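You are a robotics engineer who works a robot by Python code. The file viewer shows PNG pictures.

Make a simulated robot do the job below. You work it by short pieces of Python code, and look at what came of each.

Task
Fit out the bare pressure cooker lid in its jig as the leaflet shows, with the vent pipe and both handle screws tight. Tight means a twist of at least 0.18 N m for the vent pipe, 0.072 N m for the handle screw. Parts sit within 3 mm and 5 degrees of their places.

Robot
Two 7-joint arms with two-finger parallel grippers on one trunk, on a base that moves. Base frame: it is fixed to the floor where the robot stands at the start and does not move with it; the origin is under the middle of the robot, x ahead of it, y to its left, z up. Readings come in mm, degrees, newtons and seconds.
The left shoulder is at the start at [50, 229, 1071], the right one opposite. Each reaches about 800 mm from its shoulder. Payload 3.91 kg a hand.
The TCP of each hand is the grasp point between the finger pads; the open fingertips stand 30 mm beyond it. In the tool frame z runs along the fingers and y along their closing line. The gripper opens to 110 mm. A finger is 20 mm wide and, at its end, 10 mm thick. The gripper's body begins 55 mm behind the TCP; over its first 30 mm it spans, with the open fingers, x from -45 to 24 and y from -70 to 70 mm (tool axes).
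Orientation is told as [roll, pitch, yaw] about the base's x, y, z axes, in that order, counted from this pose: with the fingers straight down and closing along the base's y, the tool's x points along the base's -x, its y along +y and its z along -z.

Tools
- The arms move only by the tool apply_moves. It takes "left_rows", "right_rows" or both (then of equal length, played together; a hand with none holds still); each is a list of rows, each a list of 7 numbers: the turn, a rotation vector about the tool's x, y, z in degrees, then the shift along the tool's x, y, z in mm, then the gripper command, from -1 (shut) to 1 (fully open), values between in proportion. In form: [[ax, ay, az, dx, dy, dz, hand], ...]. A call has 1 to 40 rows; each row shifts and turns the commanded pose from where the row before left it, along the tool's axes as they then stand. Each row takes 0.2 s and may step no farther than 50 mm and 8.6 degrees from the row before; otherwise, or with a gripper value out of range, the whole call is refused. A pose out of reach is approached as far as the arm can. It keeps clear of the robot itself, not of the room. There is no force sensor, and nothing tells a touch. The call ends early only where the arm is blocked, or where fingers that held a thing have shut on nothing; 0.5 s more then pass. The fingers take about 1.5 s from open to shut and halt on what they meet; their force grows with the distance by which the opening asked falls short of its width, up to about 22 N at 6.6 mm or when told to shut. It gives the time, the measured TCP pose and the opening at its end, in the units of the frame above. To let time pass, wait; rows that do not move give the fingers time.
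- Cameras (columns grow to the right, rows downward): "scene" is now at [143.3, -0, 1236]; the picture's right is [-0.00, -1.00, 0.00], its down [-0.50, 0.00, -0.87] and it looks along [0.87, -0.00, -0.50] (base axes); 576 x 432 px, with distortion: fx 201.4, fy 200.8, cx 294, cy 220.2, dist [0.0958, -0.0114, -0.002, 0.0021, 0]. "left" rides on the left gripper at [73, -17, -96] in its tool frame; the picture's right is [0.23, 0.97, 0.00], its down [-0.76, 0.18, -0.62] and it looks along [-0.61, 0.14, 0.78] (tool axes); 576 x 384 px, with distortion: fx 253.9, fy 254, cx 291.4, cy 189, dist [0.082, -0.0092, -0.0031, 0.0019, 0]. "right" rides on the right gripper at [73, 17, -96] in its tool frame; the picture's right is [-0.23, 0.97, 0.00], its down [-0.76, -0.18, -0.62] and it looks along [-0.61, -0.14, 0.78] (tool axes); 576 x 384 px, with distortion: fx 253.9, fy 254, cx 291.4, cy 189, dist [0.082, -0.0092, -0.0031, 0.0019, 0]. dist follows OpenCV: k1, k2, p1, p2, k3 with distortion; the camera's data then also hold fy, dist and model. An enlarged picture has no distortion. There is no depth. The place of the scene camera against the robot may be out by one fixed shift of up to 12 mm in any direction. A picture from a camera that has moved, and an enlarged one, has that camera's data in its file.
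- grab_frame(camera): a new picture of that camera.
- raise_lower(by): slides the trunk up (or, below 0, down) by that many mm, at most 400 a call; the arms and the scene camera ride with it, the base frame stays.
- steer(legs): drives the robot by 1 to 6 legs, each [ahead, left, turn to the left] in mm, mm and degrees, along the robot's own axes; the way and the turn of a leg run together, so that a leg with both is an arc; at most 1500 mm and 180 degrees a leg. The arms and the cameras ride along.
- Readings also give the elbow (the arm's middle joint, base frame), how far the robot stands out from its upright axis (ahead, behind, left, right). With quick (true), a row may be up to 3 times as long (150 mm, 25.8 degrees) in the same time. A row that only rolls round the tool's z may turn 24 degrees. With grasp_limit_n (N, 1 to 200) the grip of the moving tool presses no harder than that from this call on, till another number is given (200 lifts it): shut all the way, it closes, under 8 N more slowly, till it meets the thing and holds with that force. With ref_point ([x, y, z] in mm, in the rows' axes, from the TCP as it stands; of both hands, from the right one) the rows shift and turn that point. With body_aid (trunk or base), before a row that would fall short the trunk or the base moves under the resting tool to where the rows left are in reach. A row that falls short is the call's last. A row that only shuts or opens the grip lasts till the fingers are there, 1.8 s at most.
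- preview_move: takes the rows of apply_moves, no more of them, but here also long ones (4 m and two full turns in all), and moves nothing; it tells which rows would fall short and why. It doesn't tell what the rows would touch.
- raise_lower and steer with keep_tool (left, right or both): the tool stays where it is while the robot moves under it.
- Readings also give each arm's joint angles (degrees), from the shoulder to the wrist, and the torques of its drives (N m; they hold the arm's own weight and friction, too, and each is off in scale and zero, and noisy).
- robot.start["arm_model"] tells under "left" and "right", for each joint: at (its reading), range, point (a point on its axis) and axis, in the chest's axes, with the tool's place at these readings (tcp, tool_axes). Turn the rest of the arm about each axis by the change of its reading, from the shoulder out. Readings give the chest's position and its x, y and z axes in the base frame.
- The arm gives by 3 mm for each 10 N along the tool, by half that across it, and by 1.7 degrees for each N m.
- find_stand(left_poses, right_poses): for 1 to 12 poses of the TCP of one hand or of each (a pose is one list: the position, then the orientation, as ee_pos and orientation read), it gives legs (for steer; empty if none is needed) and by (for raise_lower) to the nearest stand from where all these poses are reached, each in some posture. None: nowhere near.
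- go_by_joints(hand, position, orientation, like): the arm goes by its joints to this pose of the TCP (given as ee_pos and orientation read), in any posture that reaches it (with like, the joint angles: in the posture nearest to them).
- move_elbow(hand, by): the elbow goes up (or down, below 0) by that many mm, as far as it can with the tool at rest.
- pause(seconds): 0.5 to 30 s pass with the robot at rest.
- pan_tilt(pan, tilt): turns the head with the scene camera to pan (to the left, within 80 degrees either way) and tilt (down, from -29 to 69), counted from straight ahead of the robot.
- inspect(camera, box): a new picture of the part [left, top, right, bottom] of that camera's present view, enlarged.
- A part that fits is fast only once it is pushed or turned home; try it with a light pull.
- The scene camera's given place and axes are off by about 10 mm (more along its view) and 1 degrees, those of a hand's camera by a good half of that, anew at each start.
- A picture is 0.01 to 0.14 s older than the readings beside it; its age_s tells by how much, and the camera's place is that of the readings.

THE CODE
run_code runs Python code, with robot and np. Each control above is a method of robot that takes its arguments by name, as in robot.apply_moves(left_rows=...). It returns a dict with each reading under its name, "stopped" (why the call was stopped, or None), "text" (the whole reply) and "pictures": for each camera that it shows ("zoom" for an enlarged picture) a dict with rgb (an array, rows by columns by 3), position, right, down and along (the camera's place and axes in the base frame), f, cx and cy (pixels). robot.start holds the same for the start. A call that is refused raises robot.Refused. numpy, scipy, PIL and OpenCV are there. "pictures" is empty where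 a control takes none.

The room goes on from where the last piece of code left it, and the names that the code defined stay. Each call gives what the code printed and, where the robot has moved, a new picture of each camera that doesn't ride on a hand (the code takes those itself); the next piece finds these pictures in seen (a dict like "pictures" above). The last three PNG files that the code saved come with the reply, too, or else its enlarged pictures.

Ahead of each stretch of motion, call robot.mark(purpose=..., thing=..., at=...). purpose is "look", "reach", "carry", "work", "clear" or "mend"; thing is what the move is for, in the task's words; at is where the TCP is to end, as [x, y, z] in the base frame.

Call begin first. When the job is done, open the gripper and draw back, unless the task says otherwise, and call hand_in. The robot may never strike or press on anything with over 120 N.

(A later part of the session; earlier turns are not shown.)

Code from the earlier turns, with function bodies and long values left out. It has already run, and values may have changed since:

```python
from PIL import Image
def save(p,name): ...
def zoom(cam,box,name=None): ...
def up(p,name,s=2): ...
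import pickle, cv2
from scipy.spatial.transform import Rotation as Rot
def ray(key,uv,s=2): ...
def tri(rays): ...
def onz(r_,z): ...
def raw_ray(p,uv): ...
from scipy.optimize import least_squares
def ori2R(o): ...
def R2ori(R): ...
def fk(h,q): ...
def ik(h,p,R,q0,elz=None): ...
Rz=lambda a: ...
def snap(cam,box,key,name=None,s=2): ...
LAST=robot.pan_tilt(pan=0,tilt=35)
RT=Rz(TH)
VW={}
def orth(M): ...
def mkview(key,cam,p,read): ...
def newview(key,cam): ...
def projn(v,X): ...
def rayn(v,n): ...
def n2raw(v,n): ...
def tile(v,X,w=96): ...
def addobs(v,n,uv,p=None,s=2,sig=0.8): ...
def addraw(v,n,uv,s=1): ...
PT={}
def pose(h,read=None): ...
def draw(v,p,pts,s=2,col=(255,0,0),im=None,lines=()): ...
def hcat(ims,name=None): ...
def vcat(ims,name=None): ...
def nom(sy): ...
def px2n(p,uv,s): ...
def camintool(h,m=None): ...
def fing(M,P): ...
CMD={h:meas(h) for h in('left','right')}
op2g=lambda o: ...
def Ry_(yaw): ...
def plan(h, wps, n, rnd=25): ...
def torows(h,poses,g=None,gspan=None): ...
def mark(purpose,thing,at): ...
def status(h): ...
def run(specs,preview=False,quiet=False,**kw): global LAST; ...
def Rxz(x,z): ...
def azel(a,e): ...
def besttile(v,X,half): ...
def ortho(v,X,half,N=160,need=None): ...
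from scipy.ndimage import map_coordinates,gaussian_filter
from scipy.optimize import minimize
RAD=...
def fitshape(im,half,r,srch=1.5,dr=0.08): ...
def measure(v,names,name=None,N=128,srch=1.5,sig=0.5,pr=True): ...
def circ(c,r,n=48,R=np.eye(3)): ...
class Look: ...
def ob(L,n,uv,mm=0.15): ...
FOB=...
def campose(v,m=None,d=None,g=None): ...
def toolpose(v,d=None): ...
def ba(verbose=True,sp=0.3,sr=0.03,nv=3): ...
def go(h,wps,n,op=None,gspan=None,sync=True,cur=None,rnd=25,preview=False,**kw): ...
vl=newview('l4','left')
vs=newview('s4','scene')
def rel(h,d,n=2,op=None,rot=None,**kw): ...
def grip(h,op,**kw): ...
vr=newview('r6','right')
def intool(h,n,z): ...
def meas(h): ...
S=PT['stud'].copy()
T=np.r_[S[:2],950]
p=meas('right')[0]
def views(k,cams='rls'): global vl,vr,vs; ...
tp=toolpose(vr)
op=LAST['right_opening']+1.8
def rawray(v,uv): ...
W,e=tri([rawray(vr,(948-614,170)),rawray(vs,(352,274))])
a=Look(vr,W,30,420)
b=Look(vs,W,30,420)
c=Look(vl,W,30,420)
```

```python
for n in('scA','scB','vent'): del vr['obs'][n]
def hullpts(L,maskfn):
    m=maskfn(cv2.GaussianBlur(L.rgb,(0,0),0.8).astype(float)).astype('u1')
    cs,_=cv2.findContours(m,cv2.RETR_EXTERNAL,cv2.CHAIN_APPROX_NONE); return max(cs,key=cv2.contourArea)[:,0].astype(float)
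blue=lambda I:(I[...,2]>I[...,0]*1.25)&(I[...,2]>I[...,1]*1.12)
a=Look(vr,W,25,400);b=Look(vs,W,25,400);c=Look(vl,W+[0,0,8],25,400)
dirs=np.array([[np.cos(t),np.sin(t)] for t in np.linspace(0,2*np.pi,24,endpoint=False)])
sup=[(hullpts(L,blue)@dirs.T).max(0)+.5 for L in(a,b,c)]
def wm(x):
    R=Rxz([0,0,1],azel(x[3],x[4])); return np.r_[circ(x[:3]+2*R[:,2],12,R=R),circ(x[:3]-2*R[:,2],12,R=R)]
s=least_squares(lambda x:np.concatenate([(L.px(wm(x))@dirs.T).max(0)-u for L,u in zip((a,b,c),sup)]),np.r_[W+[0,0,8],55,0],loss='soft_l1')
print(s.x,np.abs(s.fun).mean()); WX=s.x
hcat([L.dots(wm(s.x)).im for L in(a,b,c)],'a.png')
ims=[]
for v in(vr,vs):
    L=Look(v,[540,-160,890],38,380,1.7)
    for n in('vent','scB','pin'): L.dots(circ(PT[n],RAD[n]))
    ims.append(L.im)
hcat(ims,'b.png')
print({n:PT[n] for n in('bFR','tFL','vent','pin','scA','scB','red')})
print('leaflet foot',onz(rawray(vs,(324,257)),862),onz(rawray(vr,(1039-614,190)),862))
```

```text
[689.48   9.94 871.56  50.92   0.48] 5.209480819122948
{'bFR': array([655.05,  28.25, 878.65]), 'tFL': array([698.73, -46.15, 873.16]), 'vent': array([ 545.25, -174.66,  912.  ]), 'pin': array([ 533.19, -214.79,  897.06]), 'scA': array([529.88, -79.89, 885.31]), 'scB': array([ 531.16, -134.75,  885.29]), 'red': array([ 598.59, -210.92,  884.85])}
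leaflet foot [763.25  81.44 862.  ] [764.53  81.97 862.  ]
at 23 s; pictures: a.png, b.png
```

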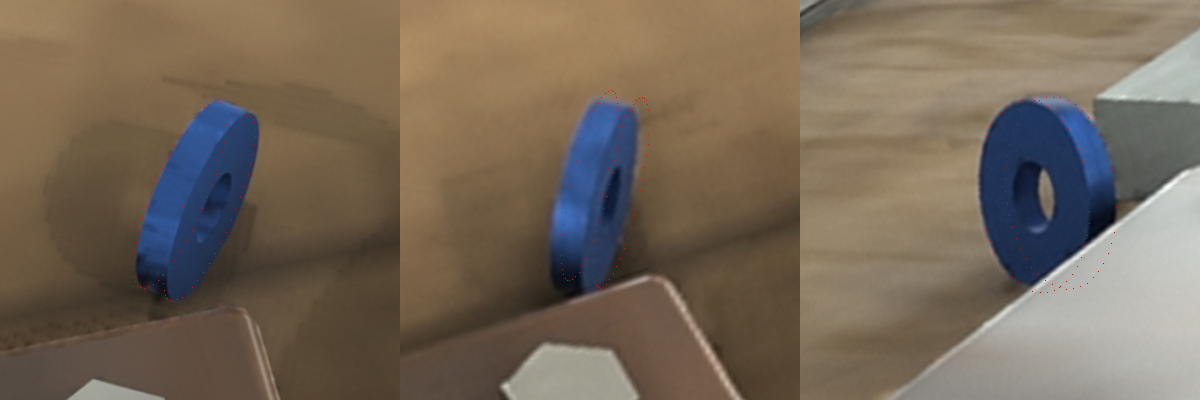

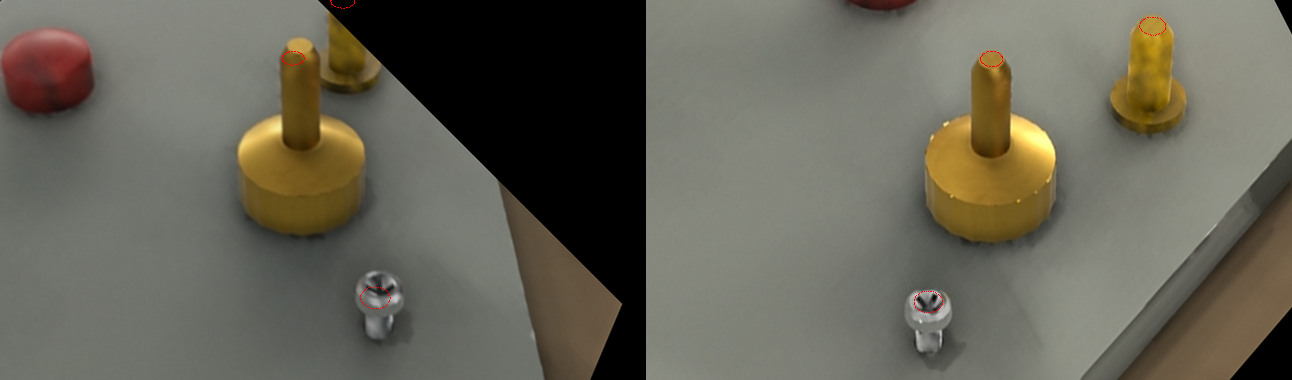

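```python
ax=azel(51,0); Wc=np.r_[WX[:2],908.5]
mark('mend','the washer',[699,21,925])
go('right',[(Wc-24*ax+[0,0,25],Ry_(-35)),(Wc-24*ax,Ry_(-35))],11,rnd=20)
views(8,'rl')
tp=toolpose(vr)
a=Look(vr,WX[:3],35,360).dots(wm(WX));c=Look(vl,WX[:3]+[0,0,8],30,360).dots(wm(WX)).pads(tp,0)
hcat([a.im,c.im],'a.png')
```

```text
right pos [674.23  -9.02 907.73] ori [ -0.09  -0.32 -34.82] err [-0.15 -0.31 -0.77] [-0.26 -0.21  0.18] open 0.2 
  q [79.8, 34.4, -93.2, 82.1, -97.5, 80.1, -96.6] tq [15.92, 1.98, 7.08, 1.71, -0.12, -0.24, 0.16] elbow [ 463. -217. 1154.] chest z 1199.8
at 25 s; pictures: scene, a.png
```

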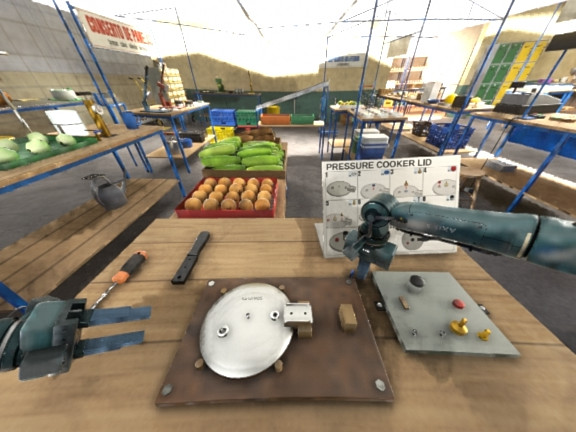

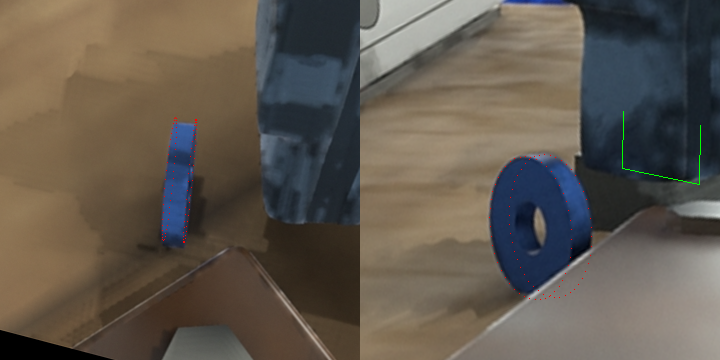

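```python
rel('right',20*ax+[0,0,-2.5],6)
views(9,'rls')
tp=toolpose(vr); W=np.array([699,21,864.])
a=Look(vr,W,35,360);b=Look(vs,W,35,360);c=Look(vl,W+[0,0,8],30,360).pads(tp,0)
hcat([a.im,b.im,c.im],'a.png')
```

```text
right pos [688.01   6.03 904.95] ori [ -0.07  -0.3  -34.84] err [ 1.04 -0.8  -1.05] [-0.23 -0.21  0.16] open 0.2 
  q [79.7, 30.4, -93.0, 77.1, -97.3, 80.1, -97.5] tq [16.97, 0.75, 7.21, 1.29, 0.0, -0.19, 0.06] elbow [ 477. -194. 1150.] chest z 1199.8
at 27 s; pictures: scene, a.png
```

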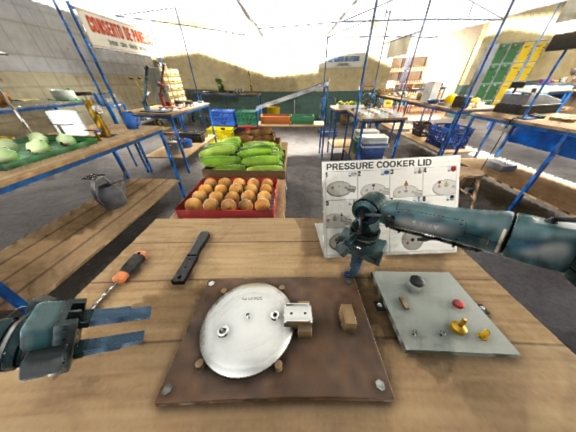

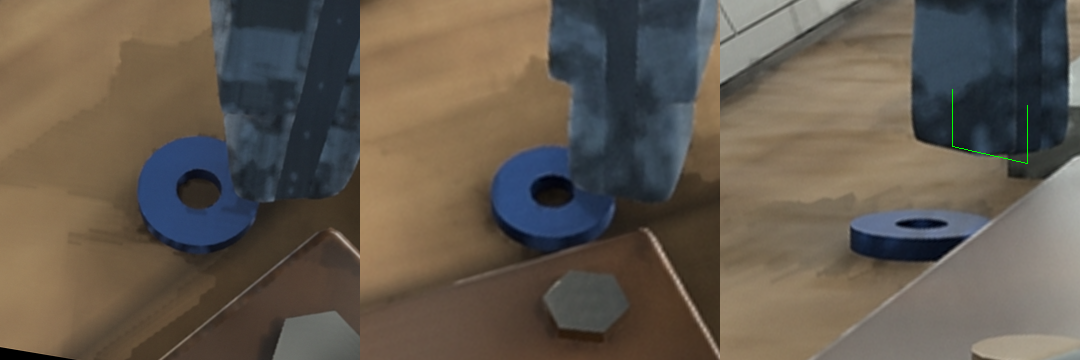

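```python
ba.__defaults__=(True,0.7,0.05,3)
PT['w2']=tri([a.ray((198,190)),b.ray((192,191)),c.ray((200,223))])[0];RAD['w2']=12.05
ob(c,'w2',(200,223),.25)
def track(v,ref,names,half=12):
    for n in names:
        A=Look(ref,PT[n],half,120,fresh=False);B=Look(v,PT[n],half,120,fresh=besttile(v,PT[n],half) is None)
        g=lambda L:cv2.cvtColor(L.rgb,cv2.COLOR_RGB2GRAY).astype('f4')
        m=cv2.matchTemplate(g(B),g(A)[22:-22,22:-22],cv2.TM_CCOEFF_NORMED); m=cv2.resize(m,None,fx=8,fy=8,interpolation=cv2.INTER_CUBIC)
        j=np.unravel_index(m.argmax(),m.shape); sh=(np.array(j[::-1])+.5)/8-.5-22
        if m.max()>0.75: ob(B,n,B.c+sh,0.12)
        else: print('track poor',n,m.max())
track(vl,VW['l3'],['stud','plugb','pinb'])
ims=[measure(vr,['w2','bFR'],srch=2.5),measure(vs,['w2','bFR','bNR','h1','pFL','pNL'],srch=2.5),measure(vl,['bFR','pFR','pFL','pNL'],srch=3)]
hcat(ims,'a.png')
ba(['w2','bFR','tFR','stud','washer'],nv=6)
```

```text
track poor stud 0.23907094
r9 w2(-0.20,-0.48,r11.95) bFR(0.05,-0.34,r6.95) 
s9 w2(-0.32,0.13,r11.93) bFR(0.11,0.14,r7.03) bNR(-0.01,0.08,r7.01) h1(0.12,0.13,r2.86) pFL(0.00,-0.00,r7.01) pNL(0.03,0.00,r6.97) 
l9 bFR(0.61,-3.45,r7.05) pFR(0.42,-2.23,r6.92) pFL(-0.05,-1.65,r6.99) pNL(-0.49,-1.32,r6.98) 
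chi2 85.3 dof 285
scene [-2.38 12.48 12.3   0.42 -0.54 -0.47] [1.27 4.24 3.04 0.05 0.05 0.04]
left [ 0.82 -3.41 -2.74  0.23  0.49  0.1 ] [0.18 0.32 0.56 0.05 0.05 0.04]
right [ 6.53 -0.92  5.52  0.33  0.19 -0.29] [0.2  0.36 0.54 0.08 0.06 0.06]
geo [-0.27  0.93 -0.17  0.51 -1.18 -5.97] [0.08 0.15 0.43 1.27 1.24 5.03]
r4 [ 0.25 -0.28  0.22 -0.   -0.   -0.  ]
r5 [-0.85 -0.25 -0.35 -0.    0.01 -0.  ]
r7 [-0.26  1.25 -0.22  0.02  0.01  0.01]
r9 [ 0.07  0.2   0.64  0.   -0.01  0.01]
l9 [ 0.45  0.16 -0.23  0.01  0.01 -0.01]
s9 [-0.1  -0.04  0.02 -0.    0.   -0.  ]
bFR [655.2   27.91 878.65] [0.32 0.29 0.49]
stud [541.23 275.11 911.65] [0.32 0.37 0.48]
tFR [ 704.01 -255.9   873.51] [0.58 0.5  0.68]
w2 [695.72  19.19 863.69] [0.41 0.35 0.57]
washer [ 666.13 -213.99  877.49] [0.44 0.39 0.63]
at 27 s; pictures: a.png
```

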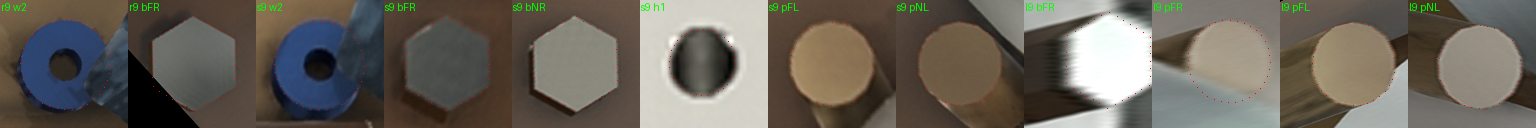

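```python
T=np.r_[PT['w2'][:2],889.8]
mark('mend','the washer',T)
go('right',[(T+[0,0,19],Ry_(-20)),(T,Ry_(-20))],10,op=36,gspan=(0,0.3),cur=toolpose(vr),rnd=6)
def locate(v,pr=True):
    ns=[n for n in v['obs'] if n in PT]; mu=np.zeros(6); sg=np.array([.7]*3+[.05]*3)
    if v['cam']!='scene':
        a,Ra=toolpose(v,np.zeros(6)); b,Rb=pose(v['cam'],v['read']); mu=np.r_[b-a,np.degrees(Rot.from_matrix(Rb@Ra.T).as_rotvec())]*np.array([.5]*3+[.3]*3); sg=np.array([.55]*3+[.05]*3)
    def f(d):
        v['d']=d; return np.r_[np.concatenate([(projn(v,PT[n])-v['obs'][n][0])/v['obs'][n][1] for n in ns]) if ns else [],(d-mu)/sg]
    s=least_squares(f,mu,loss='soft_l1',f_scale=2); v['d']=s.x
    if pr: print(v['key'],'d',s.x,'maxres',np.abs(s.fun).max().round(1),*(['tcp',toolpose(v)[0]] if v['cam']!='scene' else []))
views(10,'rl')
measure(vr,['w2'],srch=2.5);locate(vr)
track(vl,VW['l9'],['pinb','plugb','pFL','pNL']);locate(vl)
tp=toolpose(vr);op=LAST['right_opening']+1.8
a=Look(vr,PT['w2'],22,400,1.4).pads(tp,op).dots(circ(PT['w2']-[0,0,4],12));c=Look(vl,PT['w2']+[0,0,3],16,400,1.8).pads(tp,op).dots(circ(PT['w2'],12)).dots(circ(PT['w2']-[0,0,4],12))
hcat([a.im,c.im],'a.png')
```

```text
right pos [695.49  19.36 889.84] ori [ -0.     0.26 -20.19] err [-0.23  0.17  0.04] [ 0.09  0.25 -0.19] open 36.1 
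  q [78.4, 26.9, -93.5, 72.3, -97.1, 78.7, -113.4] tq [16.57, 1.61, 6.79, 1.82, -0.11, -0.19, 0.15] elbow [ 480. -179. 1139.] chest z 1199.8
r10 w2(-1.27,-0.31,r11.97) 
r10 d [ 0.78  0.61  0.74 -0.02 -0.03  0.05] maxres 0.6 tcp [695.5   19.04 889.98]
l10 d [ 0.24  0.04 -0.34  0.   -0.03  0.02] maxres 0.7 tcp [494.03 474.21 955.94]
at 29 s; pictures: scene, a.png
```

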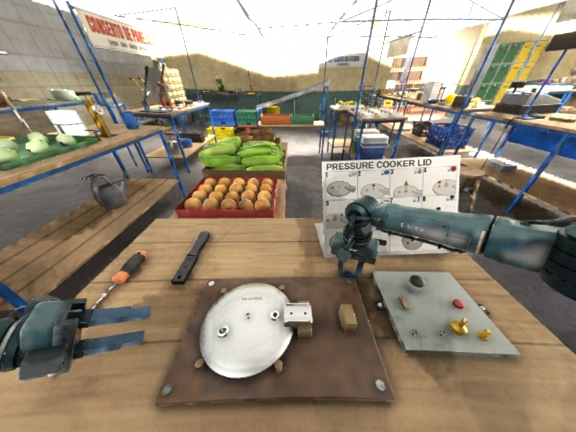

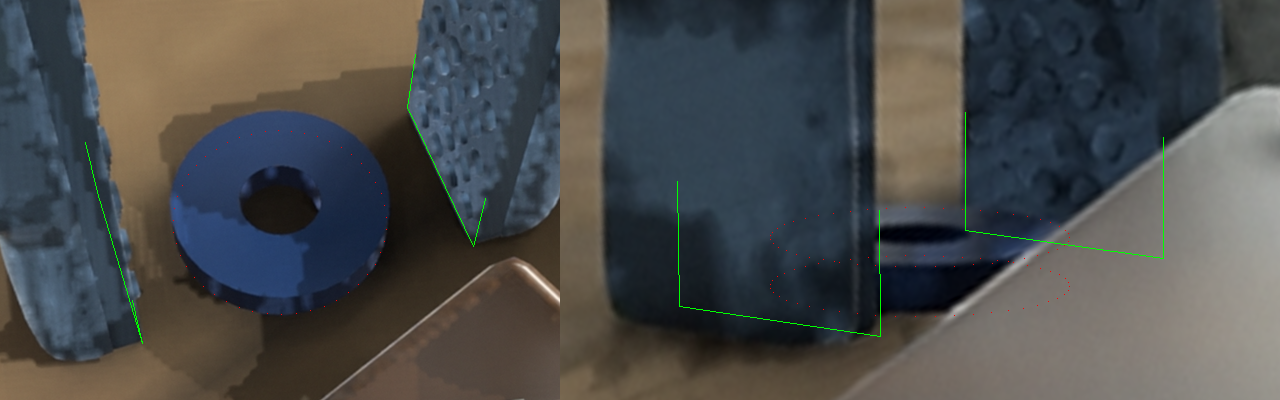

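```python
def inhand(v,r,z,x=0,y=0,srch=2.5,dr=0.03):
    p,R=toolpose(v); X=p+R@[x,y,z]; half=r*1.25+2; im=ortho(v,X,half,256)
    s,_=fitshape(im,half,r,srch,dr); return R.T@(X+[-s[0],-s[1],0]-p),round(s[2],3)
print(inhand(vr,12,26.3))
grip('right',0,grasp_limit_n=6)
views(11,'r');print(inhand(vr,12,26.3))
rel('right',[0,0,8],4)
views(12,'rl');print(inhand(vr,12,26.3));locate(vr)
tp=toolpose(vr);op=LAST['right_opening']+1.8;X=tp[0]+tp[1]@[0,0,27]
a=Look(vr,X,20,400,1.3);c=Look(vl,X,16,400,1.6)
hcat([a.im,c.im],'a.png')
```

```text
(array([-0.32,  0.24, 26.3 ]), np.float64(12.036))
right pos [695.3   19.42 889.9 ] ori [  0.01   0.26 -20.19] err [-0.41  0.24  0.1 ] [ 0.09  0.24 -0.19] open 23.5 
  q [78.4, 26.9, -93.5, 72.3, -97.1, 78.7, -113.3] tq [16.94, 1.3, 6.93, 1.39, -0.08, -0.19, 0.12] elbow [ 480. -179. 1139.] chest z 1199.8
(array([-0.46, -0.11, 26.3 ]), np.float64(12.034))
right pos [695.22  19.   898.63] ori [  0.01   0.23 -20.18] err [-0.5  -0.18  0.83] [ 0.09  0.22 -0.18] open 23.5 
  q [79.1, 27.3, -93.2, 73.0, -96.7, 79.5, -113.1] tq [17.41, 1.39, 7.16, 1.29, 0.0, -0.13, 0.17] elbow [ 479. -180. 1146.] chest z 1199.8
(array([-0.42, -0.07, 26.3 ]), np.float64(11.989))
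r12 d [-0.54  0.05  0.07 -0.01 -0.02  0.05] maxres 0.0 tcp [695.28  19.03 898.65]
at 32 s; pictures: scene, a.png
```

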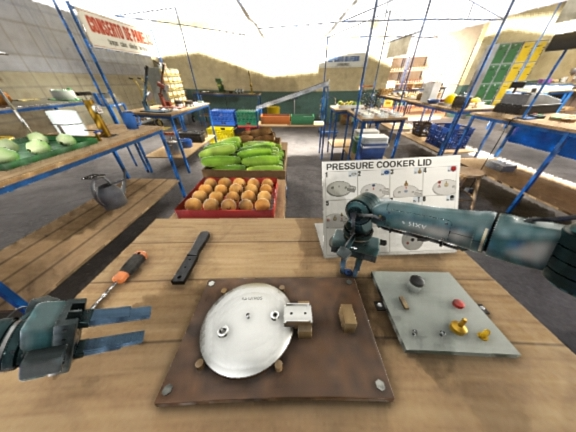

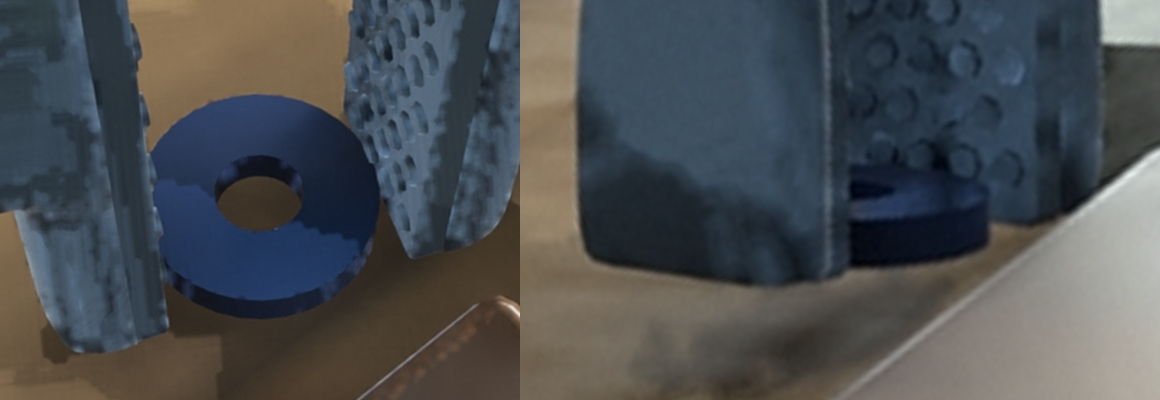

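```python
S=PT['stud'].copy(); Rg=Ry_(-20); T=np.r_[S[:2],946.5]-Rg@[-0.42,-0.07,0]
mark('carry','the washer',[T[0],T[1],931])
p=toolpose(vr)[0]
go('right',[((p[0]-5,p[1]+10,960),Rg),((T[0],T[1],960),Rg),(T,Rg)],16,rnd=25,cur=toolpose(vr))
views(13,'rl');print(inhand(vr,12,26.3))
track(vl,VW['l9'],['plugb','pFL','pNL']);locate(vl)
locate(vr)
tp=toolpose(vr);op=LAST['right_opening']+1.8;X=tp[0]+tp[1]@[0,0,27]
a=Look(vr,X,24,384,1).dots(circ(S,3));c=Look(vl,S+[0,0,2],16,384,1.4).pads(tp,op).dots(circ(S,3))
hcat([a.im,c.im,Image.fromarray(vr['raw']['rgb'])],'a.png')
```

```text
right pos [540.41 274.99 945.87] ori [  0.07   0.2  -19.71] err [-0.44 -0.33 -0.63] [0.13 0.16 0.29] open 23.5 
  q [82.0, -2.7, -93.0, 83.9, -97.5, 86.4, -73.2] tq [14.41, 0.56, 7.32, 1.31, -0.07, -0.24, 0.03] elbow [ 505.  -22. 1157.] chest z 1199.8
(array([-0.4 , -0.09, 26.3 ]), np.float64(11.964))
l13 d [ 0.42  0.14 -0.26  0.01 -0.02 -0.01] maxres 0.6 tcp [494.02 474.26 956.  ]
r13 d [ 0.29  0.51  0.63  0.02 -0.01  0.  ] maxres 0.0 tcp [540.42 275.02 945.86]
at 35 s; pictures: scene, a.png
```

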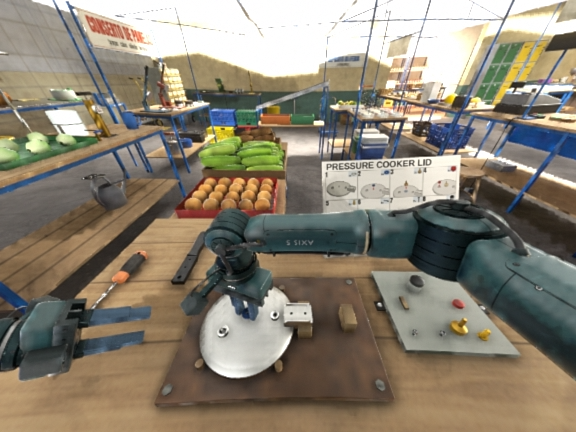

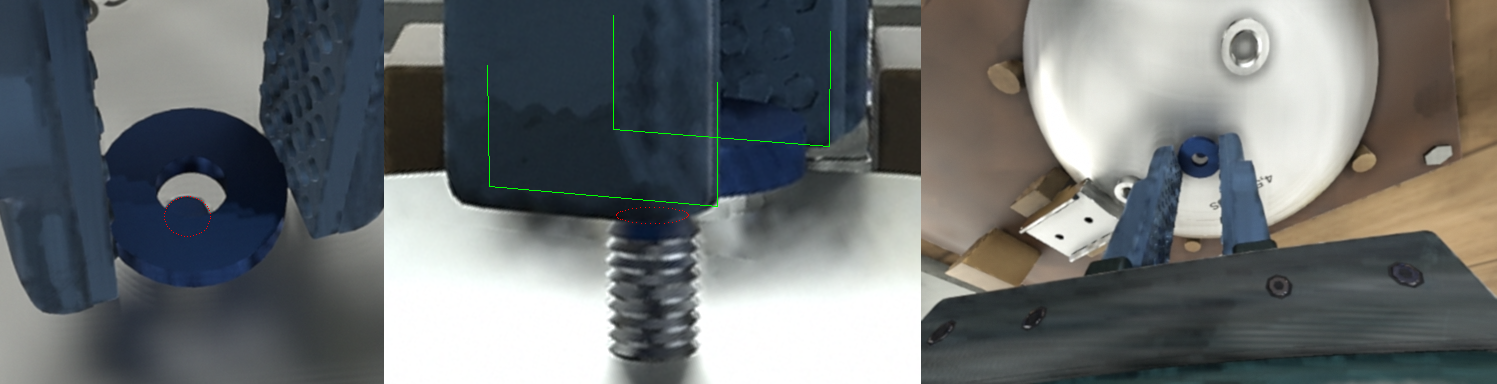

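```python
im=measure(vr,['plugb','pNR','pFL','pFR','h1','h2','bFL'],'a.png',srch=2)
FOB+=[('l13','r13',(1,1),23.5,c.n((718-384,205)),.4),('l13','r13',(1,-1),23.5,c.n((831-384,145)),.4)]
ba(['stud','h1','h2','pinb','plugb'],nv=3)
tp=toolpose(vr);print(tp[0],tp[0]+tp[1]@[-0.42,-0.08,30.3]-PT['stud'])
o,d=c.ray((653-384,361)); print('stud base',o+d*(PT['stud'][1]+3.8-o[1])/d[1])
```

```text
r13 plugb(0.08,0.29,r7.18) pNR(0.17,0.08,r6.93) pFL(0.42,0.59,r6.97) pFR(0.32,0.31,r6.98) h1(0.26,0.14,r2.81) h2(0.28,0.25,r2.76) bFL(0.63,0.81,r7.04) 
chi2 93.6 dof 319
scene [-2.26 12.85 12.49  0.42 -0.55 -0.48] [1.25 4.22 3.02 0.05 0.05 0.04]
left [ 0.77 -3.38 -2.65  0.24  0.5   0.09] [0.17 0.3  0.5  0.04 0.04 0.04]
right [ 6.66 -0.97  5.64  0.3   0.15 -0.3 ] [0.17 0.31 0.44 0.06 0.05 0.05]
geo [-0.27  0.88 -0.24  0.52 -1.22 -5.63] [0.08 0.12 0.39 1.26 1.24 5.01]
l10 [ 0.11 -0.02 -0.31 -0.    0.    0.02]
r13 [ 0.03  0.17  0.34 -0.03  0.   -0.03]
l13 [ 0.24  0.06 -0.24  0.01  0.    0.01]
h1 [543.33 180.9  911.57] [0.23 0.27 0.39]
h2 [544.12 150.94 911.53] [0.23 0.26 0.39]
pinb [542.47 216.94 907.87] [0.23 0.28 0.39]
plugb [509.97 319.08 907.78] [0.26 0.33 0.38]
stud [541.08 274.96 911.67] [0.25 0.31 0.41]
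[540.12 274.57 945.59] [-0.68 -0.56  3.62]
stud base [540.82 278.76 900.07]
at 35 s; pictures: a.png
```

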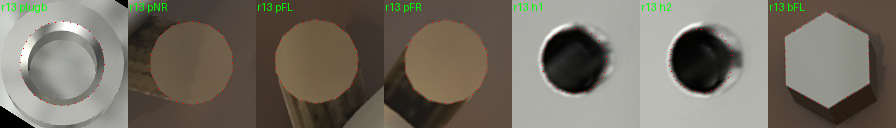

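```python
rel('right',[0.68,0.56,-3.6],3)
def loc_r(k,names,img='a.png',srch=2,pr=False):
    views(k,'r'); locate(vr,False); im=measure(vr,names,img,N=96,srch=srch,pr=pr); locate(vr); return toolpose(vr)
tp=loc_r(14,['plugb','pNR','pFL','pFR','h1','bFL'])
w=inhand(vr,12,26.3);print(w,tp[0]+tp[1]@(w[0]+[0,0,4])-PT['stud'])
Look(vr,PT['stud'],16,300,1).dots(circ(PT['stud'],3)).im.save('a.png')
```

```text
right pos [541.63 275.83 941.76] ori [  0.11   0.2  -19.79] err [ 0.09 -0.04 -1.14] [0.17 0.15 0.21] open 23.5 
  q [81.7, -2.9, -93.3, 83.3, -97.8, 86.1, -73.4] tq [14.52, -0.51, 7.39, 1.42, -0.1, -0.24, 0.08] elbow [ 507.  -21. 1155.] chest z 1199.8
r14 d [ 0.4  -0.7   0.23 -0.09  0.04 -0.01] maxres 1.6 tcp [541.33 275.4  941.87]
(array([-0.45, -0.05, 26.3 ]), np.float64(11.968)) [ 0.56  0.29 -0.1 ]
at 36 s; pictures: scene, a.png
```

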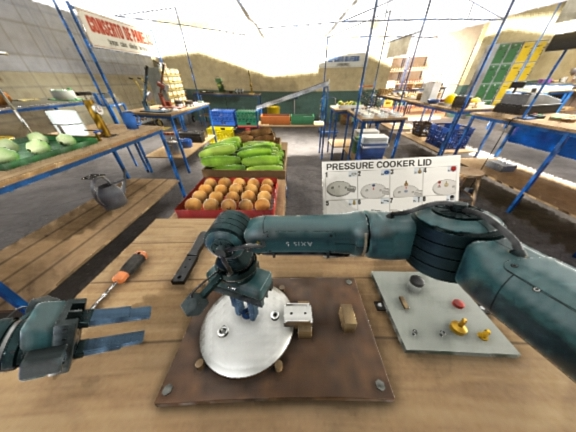

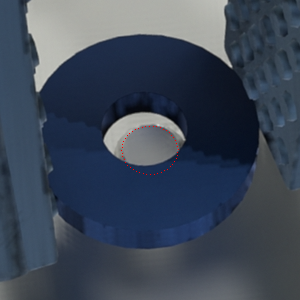

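```python
p,R=CMD['right']
go('right',[(p+[-0.4,-0.2,-1.5],R),(p+[-0.45,-0.25,-11.3],R)],6,sync=False,rnd=1)
tp=loc_r(15,['plugb','pNR','pFL','pFR','h1','bFL'])
w=inhand(vr,12,26.3);print(w,tp[0]+tp[1]@(w[0]+[0,0,4])-PT['stud'])
views(15,'l');track(vl,VW['l9'],['plugb','pFL','pNL']);locate(vl)
hcat([Look(vr,PT['stud']-[0,0,5],16,300,1).dots(circ(PT['stud'],3)).im,Look(vl,PT['stud']-[0,0,8],14,300,1.6).im],'a.png')
```

```text
right pos [541.03 275.18 931.96] ori [  0.12   0.21 -19.78] err [-0.05 -0.45  0.36] [0.18 0.15 0.22] open 23.5 
  q [80.8, -3.0, -94.2, 83.0, -98.6, 85.1, -73.5] tq [14.55, -0.47, 7.16, 1.56, -0.1, -0.22, 0.07] elbow [ 506.  -20. 1148.] chest z 1199.8
r15 d [-0.76  0.13 -1.34 -0.03 -0.01 -0.01] maxres 1.6 tcp [540.7  275.21 931.31]
(array([-0.43, -0.04, 26.3 ]), np.float64(12.102)) [ -0.08   0.1  -10.66]
l15 d [ 0.3   0.02 -0.27  0.01 -0.02 -0.02] maxres 0.5 tcp [493.89 474.14 956.  ]
at 38 s; pictures: scene, a.png
```

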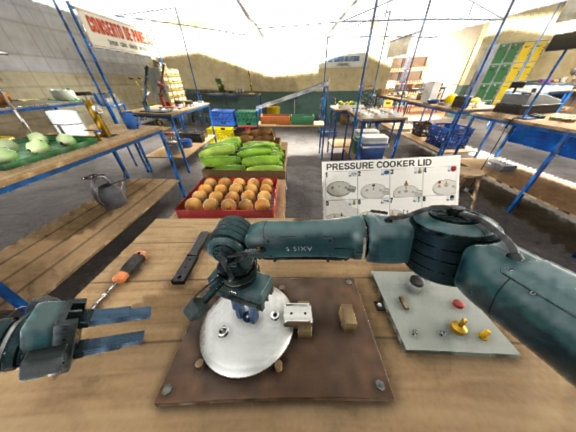

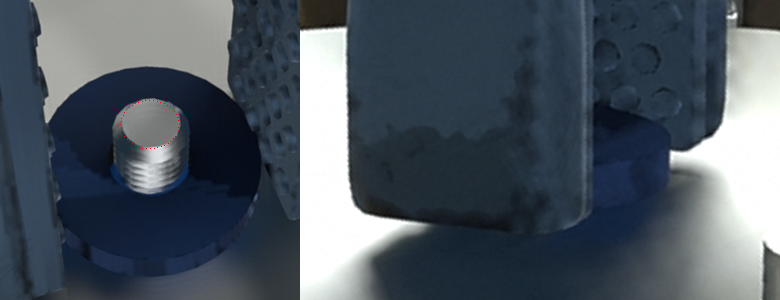

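```python
rel('right',[0,0,-1.0],1,quiet=True)
mark('clear','the washer',[541,275,965])
grip('right',32,quiet=True)
V=PT['vent'].copy(); T=np.r_[V[:2],935]
mark('reach','the vent pipe',[V[0],V[1],905])
p=tp[0]-[0,0,1]
go('right',[((p[0],p[1],968),Ry_(-20)),((V[0],V[1],968),Ry_(8)),(T,Ry_(8))],19,op=37,rnd=25,cur=(p,tp[1]))
views(16);locate(vr)
measure(vs,['bFR','bNR','h1','pFL','pNL'],pr=False);locate(vs)
track(vl,VW['l9'],['plugb','pFL','pNL']);locate(vl)
a=Look(vl,PT['stud']-[0,0,7],12,384,1.3);b=Look(vl,[545,-160,893],30,384,1.6)
for n in('vent','pin','scA','scB'): b.dots(circ(PT[n],RAD[n]))
hcat([a.im,b.im],'a.png')
c=Look(vr,V-[0,0,20],25,384,1).dots(circ(V,2.2))
hcat([c.im,Image.fromarray(vr['raw']['rgb'])],'b.png')
```

```text
right pos [ 545.61 -175.22  935.6 ] ori [ 0.17 -0.2   7.99] err [ 0.33 -0.29  0.6 ] [ 0.19 -0.17 -0.01] open 36.2 
  q [80.8, 73.6, -93.7, 112.7, -97.3, 79.3, -148.0] tq [9.49, 2.93, 6.81, 2.01, -0.09, -0.21, 0.16] elbow [ 305. -350. 1181.] chest z 1200.1
r16 d [-0.22 -0.2   0.1  -0.05  0.05  0.01] maxres 0.0 tcp [ 545.52 -175.29  935.54]
s16 d [-0.03 -0.12  0.09 -0.    0.   -0.  ] maxres 0.3
l16 d [ 0.23  0.08 -0.26  0.01 -0.02 -0.02] maxres 0.5 tcp [493.92 474.17 956.01]
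at 43 s; pictures: scene, a.png, b.png
```

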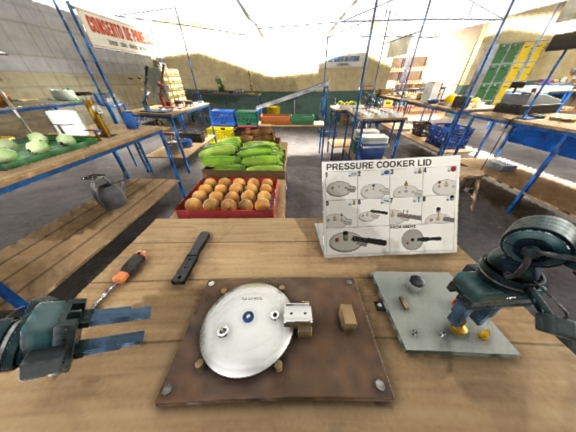

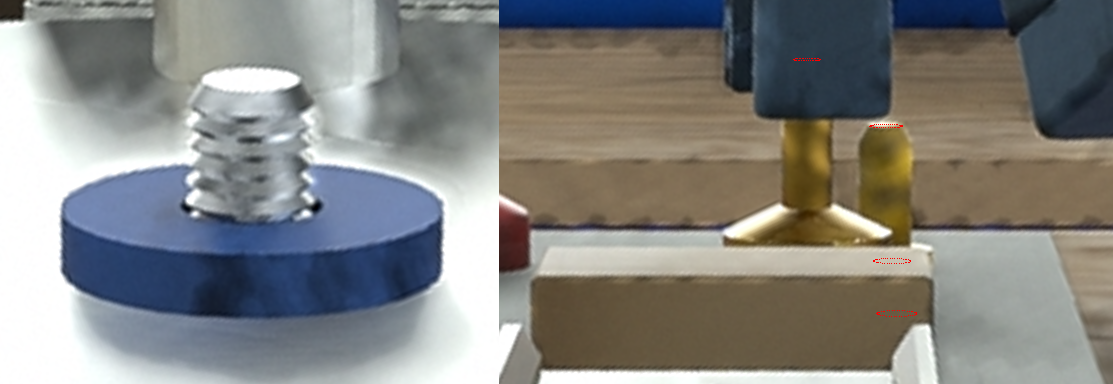

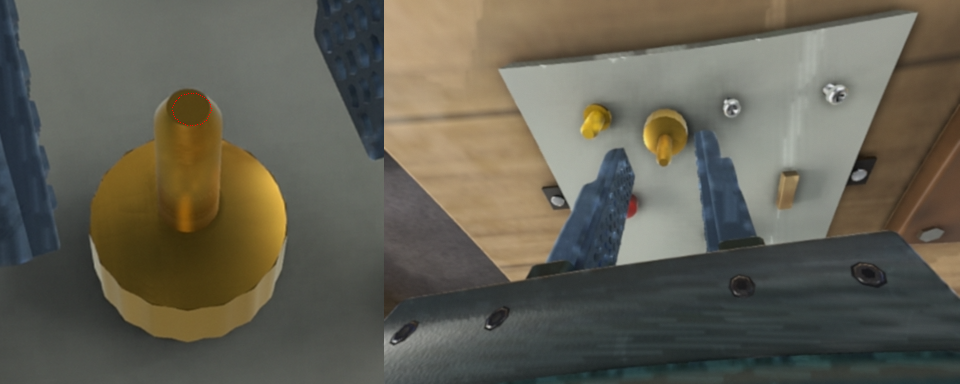

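```python
RAD.update(vent=2.3,pin=2.8,scA=3.0,scB=3.0,tbL=4.5,tbR=4.5)
PT['tbL']=tri([rawray(vr,(859-384,174)),rawray(vs,(381,305))])[0];PT['tbR']=tri([rawray(vr,(558-384,202)),rawray(VW['r3'],(731-576,70))])[0]
print(PT['tbL'],PT['tbR']); PT['tbL'][2]=PT['tbR'][2]=(PT['tbL'][2]+PT['tbR'][2])/2
im=measure(vr,['vent','pin','scA','scB','tbL','tbR','bFR'],N=160,srch=1.5)
Ls=[Look(vr,PT[n],8,240) for n in('tNL','tNR')]+[Look(vr,PT[n]-[0,0,4],9,240) for n in('scA','scB')]+[Look(vs,PT['scA']-[0,0,4],9,240)]
vcat([im,hcat([L.im for L in Ls])],'a.png')
```

```text
[596.29 -38.08 869.3 ] [ 604.91 -269.72  867.73]
r16 vent(0.35,0.39,r2.39) pin(0.37,-0.15,r2.91) scA(-0.14,0.30,r3.03) scB(0.41,0.32,r2.95) tbL(1.53,1.00,r4.61) tbR(-1.41,1.23,r4.50) bFR(1.36,1.83,r7.05)
at 43 s; pictures: a.png
```

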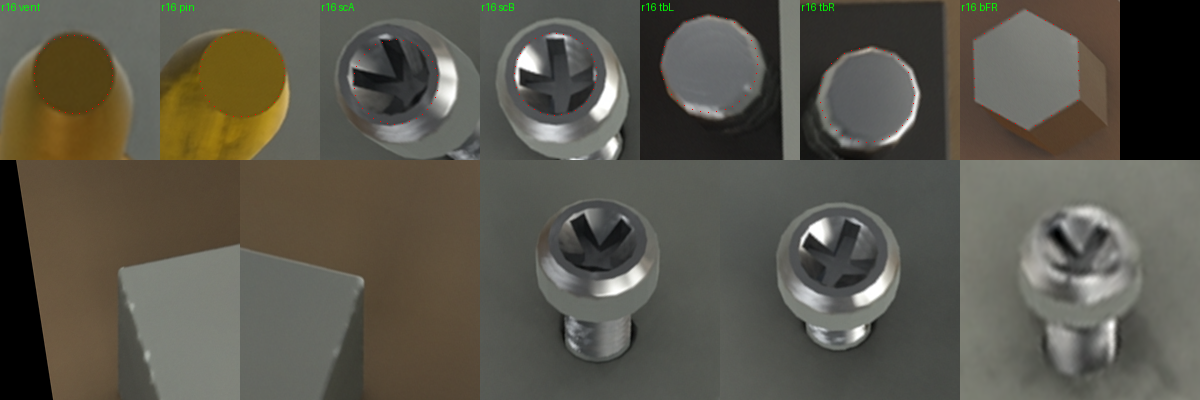

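```python
RINGS={}
def fitshape(im,half,r,srch=1.5,dr=0.015,rings=(1,)):
    N=im.shape[0];k=N/(2*half); I=np.sqrt(im.astype(float)+5); sg=max(1.0,0.12*k)
    gy=[gaussian_filter(I[...,c],sg,order=(1,0))*k for c in range(3)];gx=[gaussian_filter(I[...,c],sg,order=(0,1))*k for c in range(3)]
    rings=RINGS.get(r,rings)
    a=np.tile(np.linspace(0,2*np.pi,72,endpoint=False)+.02,len(rings)); rs=np.repeat(rings,72)
    def sh(x):
        if r>0: return x[2]*rs,a
        na=np.round((a-x[3])/(np.pi/3))*(np.pi/3)+x[3]; return x[2]/np.cos(a-na),na
    def pts(x):
        rr,na=sh(x); return (N-1)/2+k*(x[0]+rr*np.sin(a)),(N-1)/2+k*(x[1]+rr*np.cos(a)),na
    def sc(x):
        yy,xx,na=pts(x)
        g=np.sqrt(sum((map_coordinates(gy[c],[yy,xx],order=1)*np.sin(na)+map_coordinates(gx[c],[yy,xx],order=1)*np.cos(na))**2 for c in range(3)))
        return -np.log1p(g/0.5).mean()+0.02*((x[2]/abs(r)-1)/dr)**2
    gs=np.arange(-srch,srch+.01,0.2)
    x0=min(([p,q,abs(r)*f_,o] for p in gs for q in gs for f_ in((1-dr/2,1,1+dr/2) if dr*abs(r)>.15 else (1,)) for o in([0] if r>0 else[0,np.pi/6])),key=sc)
    x=minimize(sc,x0,method='Nelder-Mead',options=dict(initial_simplex=np.r_[[x0],x0+np.diag([.1,.1,.1,.03])],xatol=2e-3)).x
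    return x,pts(x)
RAD.update(vent=2.4,pin=2.95,scA=3.501,scB=3.501);RINGS[3.501]=(1,2.9/3.5)
for n in('tbL','tbR'): del vr['obs'][n],PT[n]
ob(Ls[0],'tNL',(119,108),.15);ob(Ls[1],'tNR',(124,117),.15)
ob(b,'pin',(886-499,126),.3)
for k in('s0','l0','s1'):
    for n in('scA','scB'): o_=VW[k]['obs'][n];VW[k]['obs'][n]=(o_[0],o_[1]*2)
ims=[measure(vr,['vent','pin','scA','scB']),measure(VW['r2'],['scA','scB'],srch=1.2),measure(vs,['scA','scB'],srch=1),measure(VW['r7'],['scA','scB','vent'],srch=2)]
hcat(ims,'a.png')
ba(['vent','pin','scA','scB','tNL','stud'],nv=3)
print(toolpose(vr)[0])
```

```text
r16 vent(0.36,0.39,r2.46) pin(0.38,-0.12,r2.99) scA(0.36,0.81,r3.55) scB(0.41,0.33,r3.56) 
r2 scA(0.00,-0.03,r3.50) scB(0.00,-0.04,r3.50) 
s16 scA(0.06,-0.12,r3.53) scB(0.06,-0.23,r3.50) 
r7 scA(-1.30,-0.55,r3.55) scB(-1.37,-1.21,r3.56) vent(-1.60,-1.66,r2.48) 
chi2 123.9 dof 391
scene [-2.2  12.58 12.61  0.43 -0.54 -0.47] [1.23 4.17 3.   0.04 0.04 0.03]
left [ 0.81 -3.49 -2.59  0.23  0.5   0.09] [0.16 0.28 0.46 0.04 0.04 0.04]
right [ 6.7  -1.1   5.89  0.3   0.13 -0.33] [0.14 0.27 0.39 0.05 0.04 0.04]
geo [-0.27  0.86 -0.09  0.27 -1.12 -5.77] [0.08 0.11 0.36 1.24 1.21 4.96]
r16 [-0.32 -0.33 -0.55 -0.03  0.03 -0.  ]
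l16 [ 0.16  0.08 -0.06  0.01  0.   -0.  ]
s16 [-0.02 -0.15  0.02  0.   -0.    0.  ]
pin [ 533.14 -214.87  897.6 ] [0.33 0.36 0.47]
scA [529.85 -80.12 885.59] [0.25 0.26 0.4 ]
scB [ 531.2  -135.1   885.63] [0.28 0.28 0.41]
stud [541.06 275.01 911.86] [0.22 0.27 0.37]
tNL [499.26 -51.03 873.65] [0.27 0.3  0.44]
vent [ 545.01 -174.58  912.56] [0.3  0.31 0.42]
[ 545.45 -175.4   934.92]
at 43 s; pictures: a.png
```

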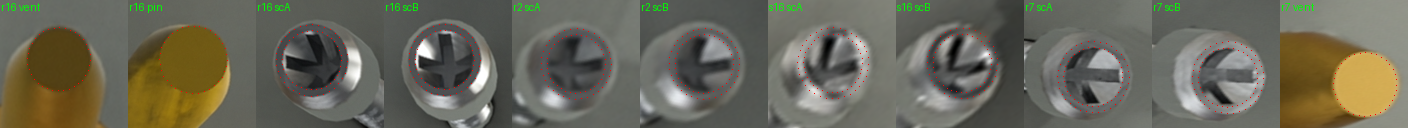

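```python
RAD.update(vent=2.47,pin=3.0,scA=3.551,scB=3.551);RINGS[3.551]=(1,2.9/3.5)
T=np.r_[PT['vent'][:2],904.3]
go('right',[(T,Ry_(8))],6,cur=toolpose(vr))
tp=loc_r(17,['vent','pin','scA','scB'],pr=True)
print(tp[1].T@(PT['vent']-tp[0]),tp[1].T@(PT['vent']-[0,0,39]-tp[0]))
```

```text
right pos [ 544.39 -174.32  904.46] ori [-0.3  -0.1   7.87] err [-0.61  0.26  0.16] [-0.28 -0.14 -0.13] open 36.2 
  q [80.4, 72.0, -98.7, 111.4, -99.9, 74.6, -146.9] tq [9.91, 2.08, 7.12, 1.5, -0.15, -0.23, 0.14] elbow [ 311. -344. 1180.] chest z 1199.8
r17 vent(0.20,-0.37,r2.48) pin(0.21,-0.39,r2.98) scA(0.38,-0.54,r3.55) scB(0.30,-0.49,r3.54) 
r17 d [-0.22  0.19 -0.11  0.    0.01  0.06] maxres 0.9 tcp [ 544.04 -173.85  904.6 ]
[-0.87 -0.9  -7.95] [-0.8  -0.7  31.04]
at 44 s; pictures: scene, a.png
```

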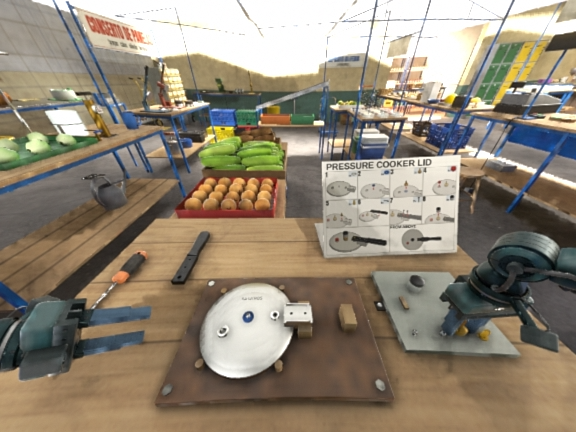

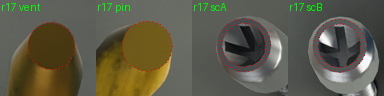

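```python
rel('right',[0.7,-0.5,0],1,op=31,quiet=True)
grip('right',0,grasp_limit_n=14)
tp=loc_r(18,['pin','scA','scB'])
print(inhand(vr,2.47,-8,srch=1.5,dr=0.015))
X=tp[0]+tp[1]@[0,0,31]
Look(vr,X+[0,0,18],24,384,1).dots(circ(X,13)).dots(circ(X+[0,0,12],13)).dots(circ(X+[0,0,39],2.47)).im.save('a.png')
```

```text
right pos [ 545.47 -173.81  904.48] ori [-0.28 -0.03  7.83] err [-0.24  1.27  0.18] [-0.27 -0.07 -0.17] open 26.6 
  q [80.4, 71.9, -98.7, 111.2, -99.8, 74.7, -147.0] tq [10.08, 2.49, 6.69, 1.78, -0.02, -0.2, 0.07] elbow [ 316. -347. 1178.] chest z 1199.8
r18 d [-0.22 -0.31  0.59 -0.05  0.03  0.13] maxres 1.7 tcp [ 545.06 -173.82  904.52]
(array([ 0.1 ,  0.03, -8.  ]), np.float64(2.484))
at 46 s; pictures: scene, a.png
```

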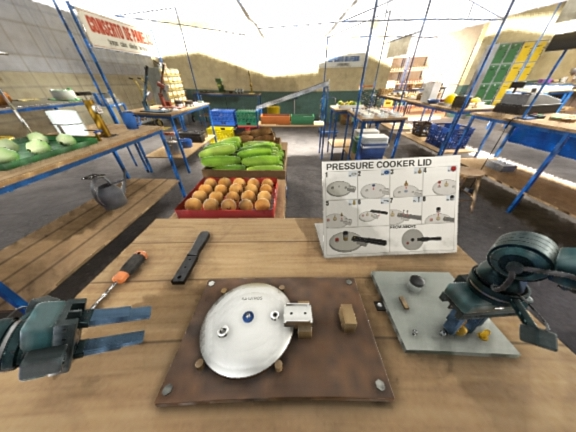

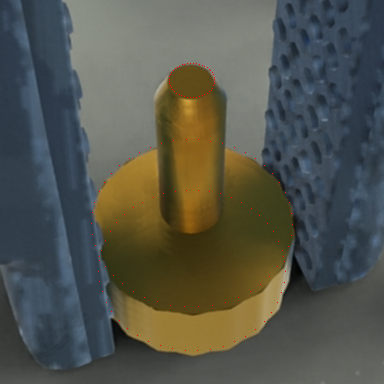

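```python
S=PT['stud'].copy(); T=np.r_[S[:2],947.]
mark('carry','the vent pipe',[S[0],S[1],941])
p=tp[0]
go('right',[((p[0],p[1],962),Ry_(8)),((S[0],S[1],962),Ry_(66)),(T,Ry_(66))],21,rnd=22,cur=tp)
tp=loc_r(19,['h1','h2','pinb','pNR','pNL'],None,pr=True)
im=measure(vr,['h1','h2','pinb','pNR','pNL'],N=76,pr=False)
w=inhand(vr,2.47,-8,srch=1.5,dr=0.015);print(w,tp[0]+tp[1]@(w[0]+[0,0,39])-S)
def loc_l(k,names=('plugb','pFL','pNL')):
    views(k,'l');track(vl,VW['l9'],names);locate(vl,False)
loc_l(19)
X=tp[0]+tp[1]@[0,0,31]
a=Look(vl,S+[0,0,4],16,384,1.5).dots(circ(X,13.8)).dots(circ(S,3))
hcat([vcat([a.im,im]),Image.fromarray(vr['raw']['rgb'])],'a.png')
print(robot.preview_move(right_rows=[[0,0,20,0,0,0,-1]]*16)['text'], LAST.get("right joints allow a turn about the tool's z of"))
```

```text
right pos [541.09 276.04 946.45] ori [ 0.31  0.04 65.84] err [ 0.03  1.03 -0.55] [ 0.09  0.3  -0.16] open 26.2 
  q [83.8, -2.8, -94.9, 83.7, -95.4, 84.7, -158.7] tq [15.13, 0.73, 7.78, 1.47, -0.02, -0.13, 0.08] elbow [ 507.  -24. 1165.] chest z 1200.2
r19 pinb(0.12,1.21,r5.54) pNL(0.27,0.72,r6.93) 
r19 d [-0.19 -1.94  0.77  0.02 -0.01 -0.  ] maxres 2.1 tcp [540.86 274.92 946.9 ]
(array([ 0.15,  0.06, -8.  ]), np.float64(2.489)) [-0.49 -0.15  4.05]
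every row is in reach [340.0, -10.0]
at 50 s; pictures: scene, a.png
```

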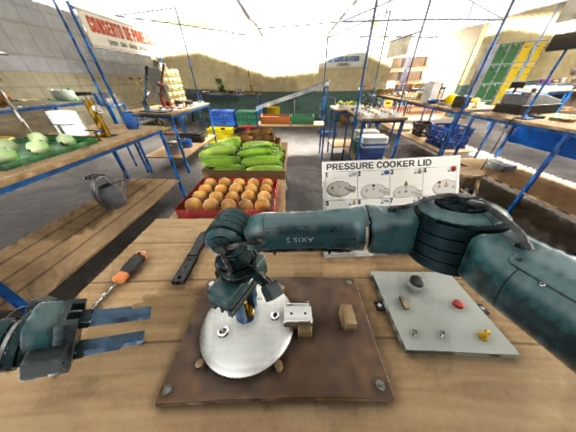

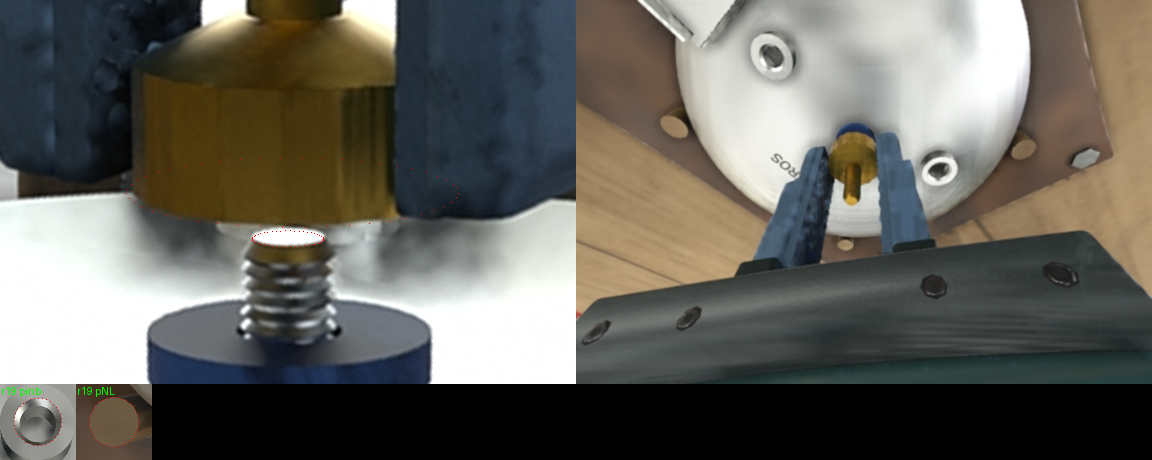

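```python
measure(vr,['plugb','pFR','pFL','bNL'])
ba(['stud'],nv=3); S=PT['stud'].copy(); tp=toolpose(vr)
w=inhand(vr,2.47,-8.2,srch=1.5,dr=0.015);e=tp[0]+tp[1]@(w[0]+[0,0,39])-S;print(w,e)
rel('right',[-e[0]*.7,-e[1]*.7,-6],5)
tp=loc_r(20,['pinb','pNL','plugb','pFR','pFL','bNL'],None)
w=inhand(vr,2.47,-8.2,srch=1.5,dr=0.015);print(w,tp[0]+tp[1]@(w[0]+[0,0,39])-S)
loc_l(20)
X=tp[0]+tp[1]@[0,0,30.8]
Look(vl,S+[0,0,2],16,320,1.5).dots(circ(X,13.5)).dots(circ(S-[0,0,8],12)).im.save('a.png')
print(robot.grab_frame(camera='right').keys())
```

```text
r19 plugb(-0.02,0.01,r7.13) pFR(0.04,0.06,r6.95) pFL(-0.16,-0.12,r6.96) bNL(-0.10,0.06,r6.99) 
chi2 136.6 dof 423
scene [-2.37 12.34 12.3   0.43 -0.54 -0.47] [1.22 4.15 2.99 0.04 0.04 0.03]
left [ 0.82 -3.39 -2.92  0.23  0.5   0.09] [0.16 0.27 0.44 0.04 0.03 0.04]
right [ 6.73 -1.07  5.54  0.28  0.13 -0.34] [0.13 0.25 0.36 0.04 0.04 0.03]
geo [-0.25  0.93 -0.21  0.2  -1.1  -5.88] [0.08 0.11 0.34 1.23 1.2  4.95]
r18 [-0.21 -0.23  0.46 -0.03  0.    0.07]
r19 [-0.19 -1.56  0.66  0.01 -0.01 -0.02]
l19 [ 0.17  0.08 -0.11  0.   -0.    0.  ]
stud [541.02 275.25 911.98] [0.2  0.25 0.36]
(array([ 0.21,  0.1 , -8.2 ]), np.float64(2.493)) [-0.46 -0.11  4.  ]
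right pos [541.2  275.65 940.88] ori [ 0.33 -0.02 65.85] err [-0.19  0.56 -0.12] [ 0.15  0.29 -0.15] open 26.2 
  q [83.3, -2.9, -95.3, 83.3, -95.8, 84.2, -158.9] tq [14.68, -0.41, 7.31, 1.11, -0.12, -0.22, 0.09] elbow [ 507.  -23. 1166.] chest z 1200.2
r20 d [ 0.43 -0.37 -0.3  -0.06 -0.02 -0.06] maxres 1.8 tcp [541.56 274.86 940.9 ]
(array([ 0.2 ,  0.09, -8.2 ]), np.float64(2.494)) [ 0.22 -0.46 -1.88]
dict_keys(['stopped', 'text', 'taken', 'pictures'])
at 52 s; pictures: scene, a.png
```

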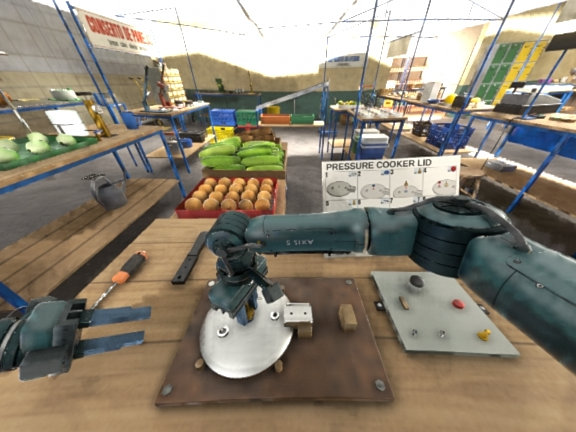

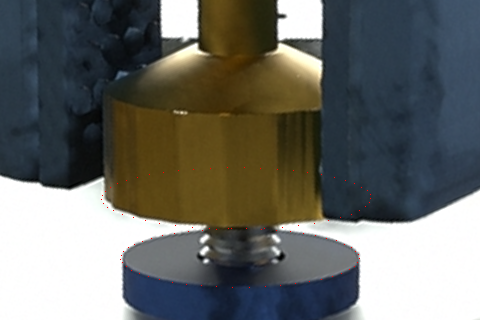

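```python
rel('right',[-0.1,0.3,-2.5],2)
tp=loc_r(21,['pinb','pNL','plugb','pFR','pFL','bNL'],None)
w=inhand(vr,2.47,-8.2,srch=1.5,dr=0.015);print(w,tp[0]+tp[1]@(w[0]+[0,0,39])-S)
loc_l(21)
X=tp[0]+tp[1]@[0,0,30.8]
Look(vl,S+[0,0,2],16,320,1.5).dots(circ(X,13.5)).dots(circ(S-[0,0,8],12)).im.save('a.png')
```

```text
right pos [542.01 274.78 938.27] ori [ 0.26  0.04 65.81] err [ 0.73 -0.6  -0.23] [ 0.08  0.26 -0.19] open 26.4 
  q [83.1, -2.9, -95.6, 83.2, -96.0, 84.0, -158.9] tq [15.31, -0.2, 7.56, 1.2, -0.01, -0.18, 0.11] elbow [ 509.  -21. 1162.] chest z 1200.2
r21 d [-0.86  0.09  0.93 -0.05 -0.02 -0.03] maxres 2.7 tcp [541.33 275.18 938.64]
(array([ 0.32,  0.26, -8.2 ]), np.float64(2.499)) [-0.18 -0.26 -4.14]
at 52 s; pictures: scene, a.png
```

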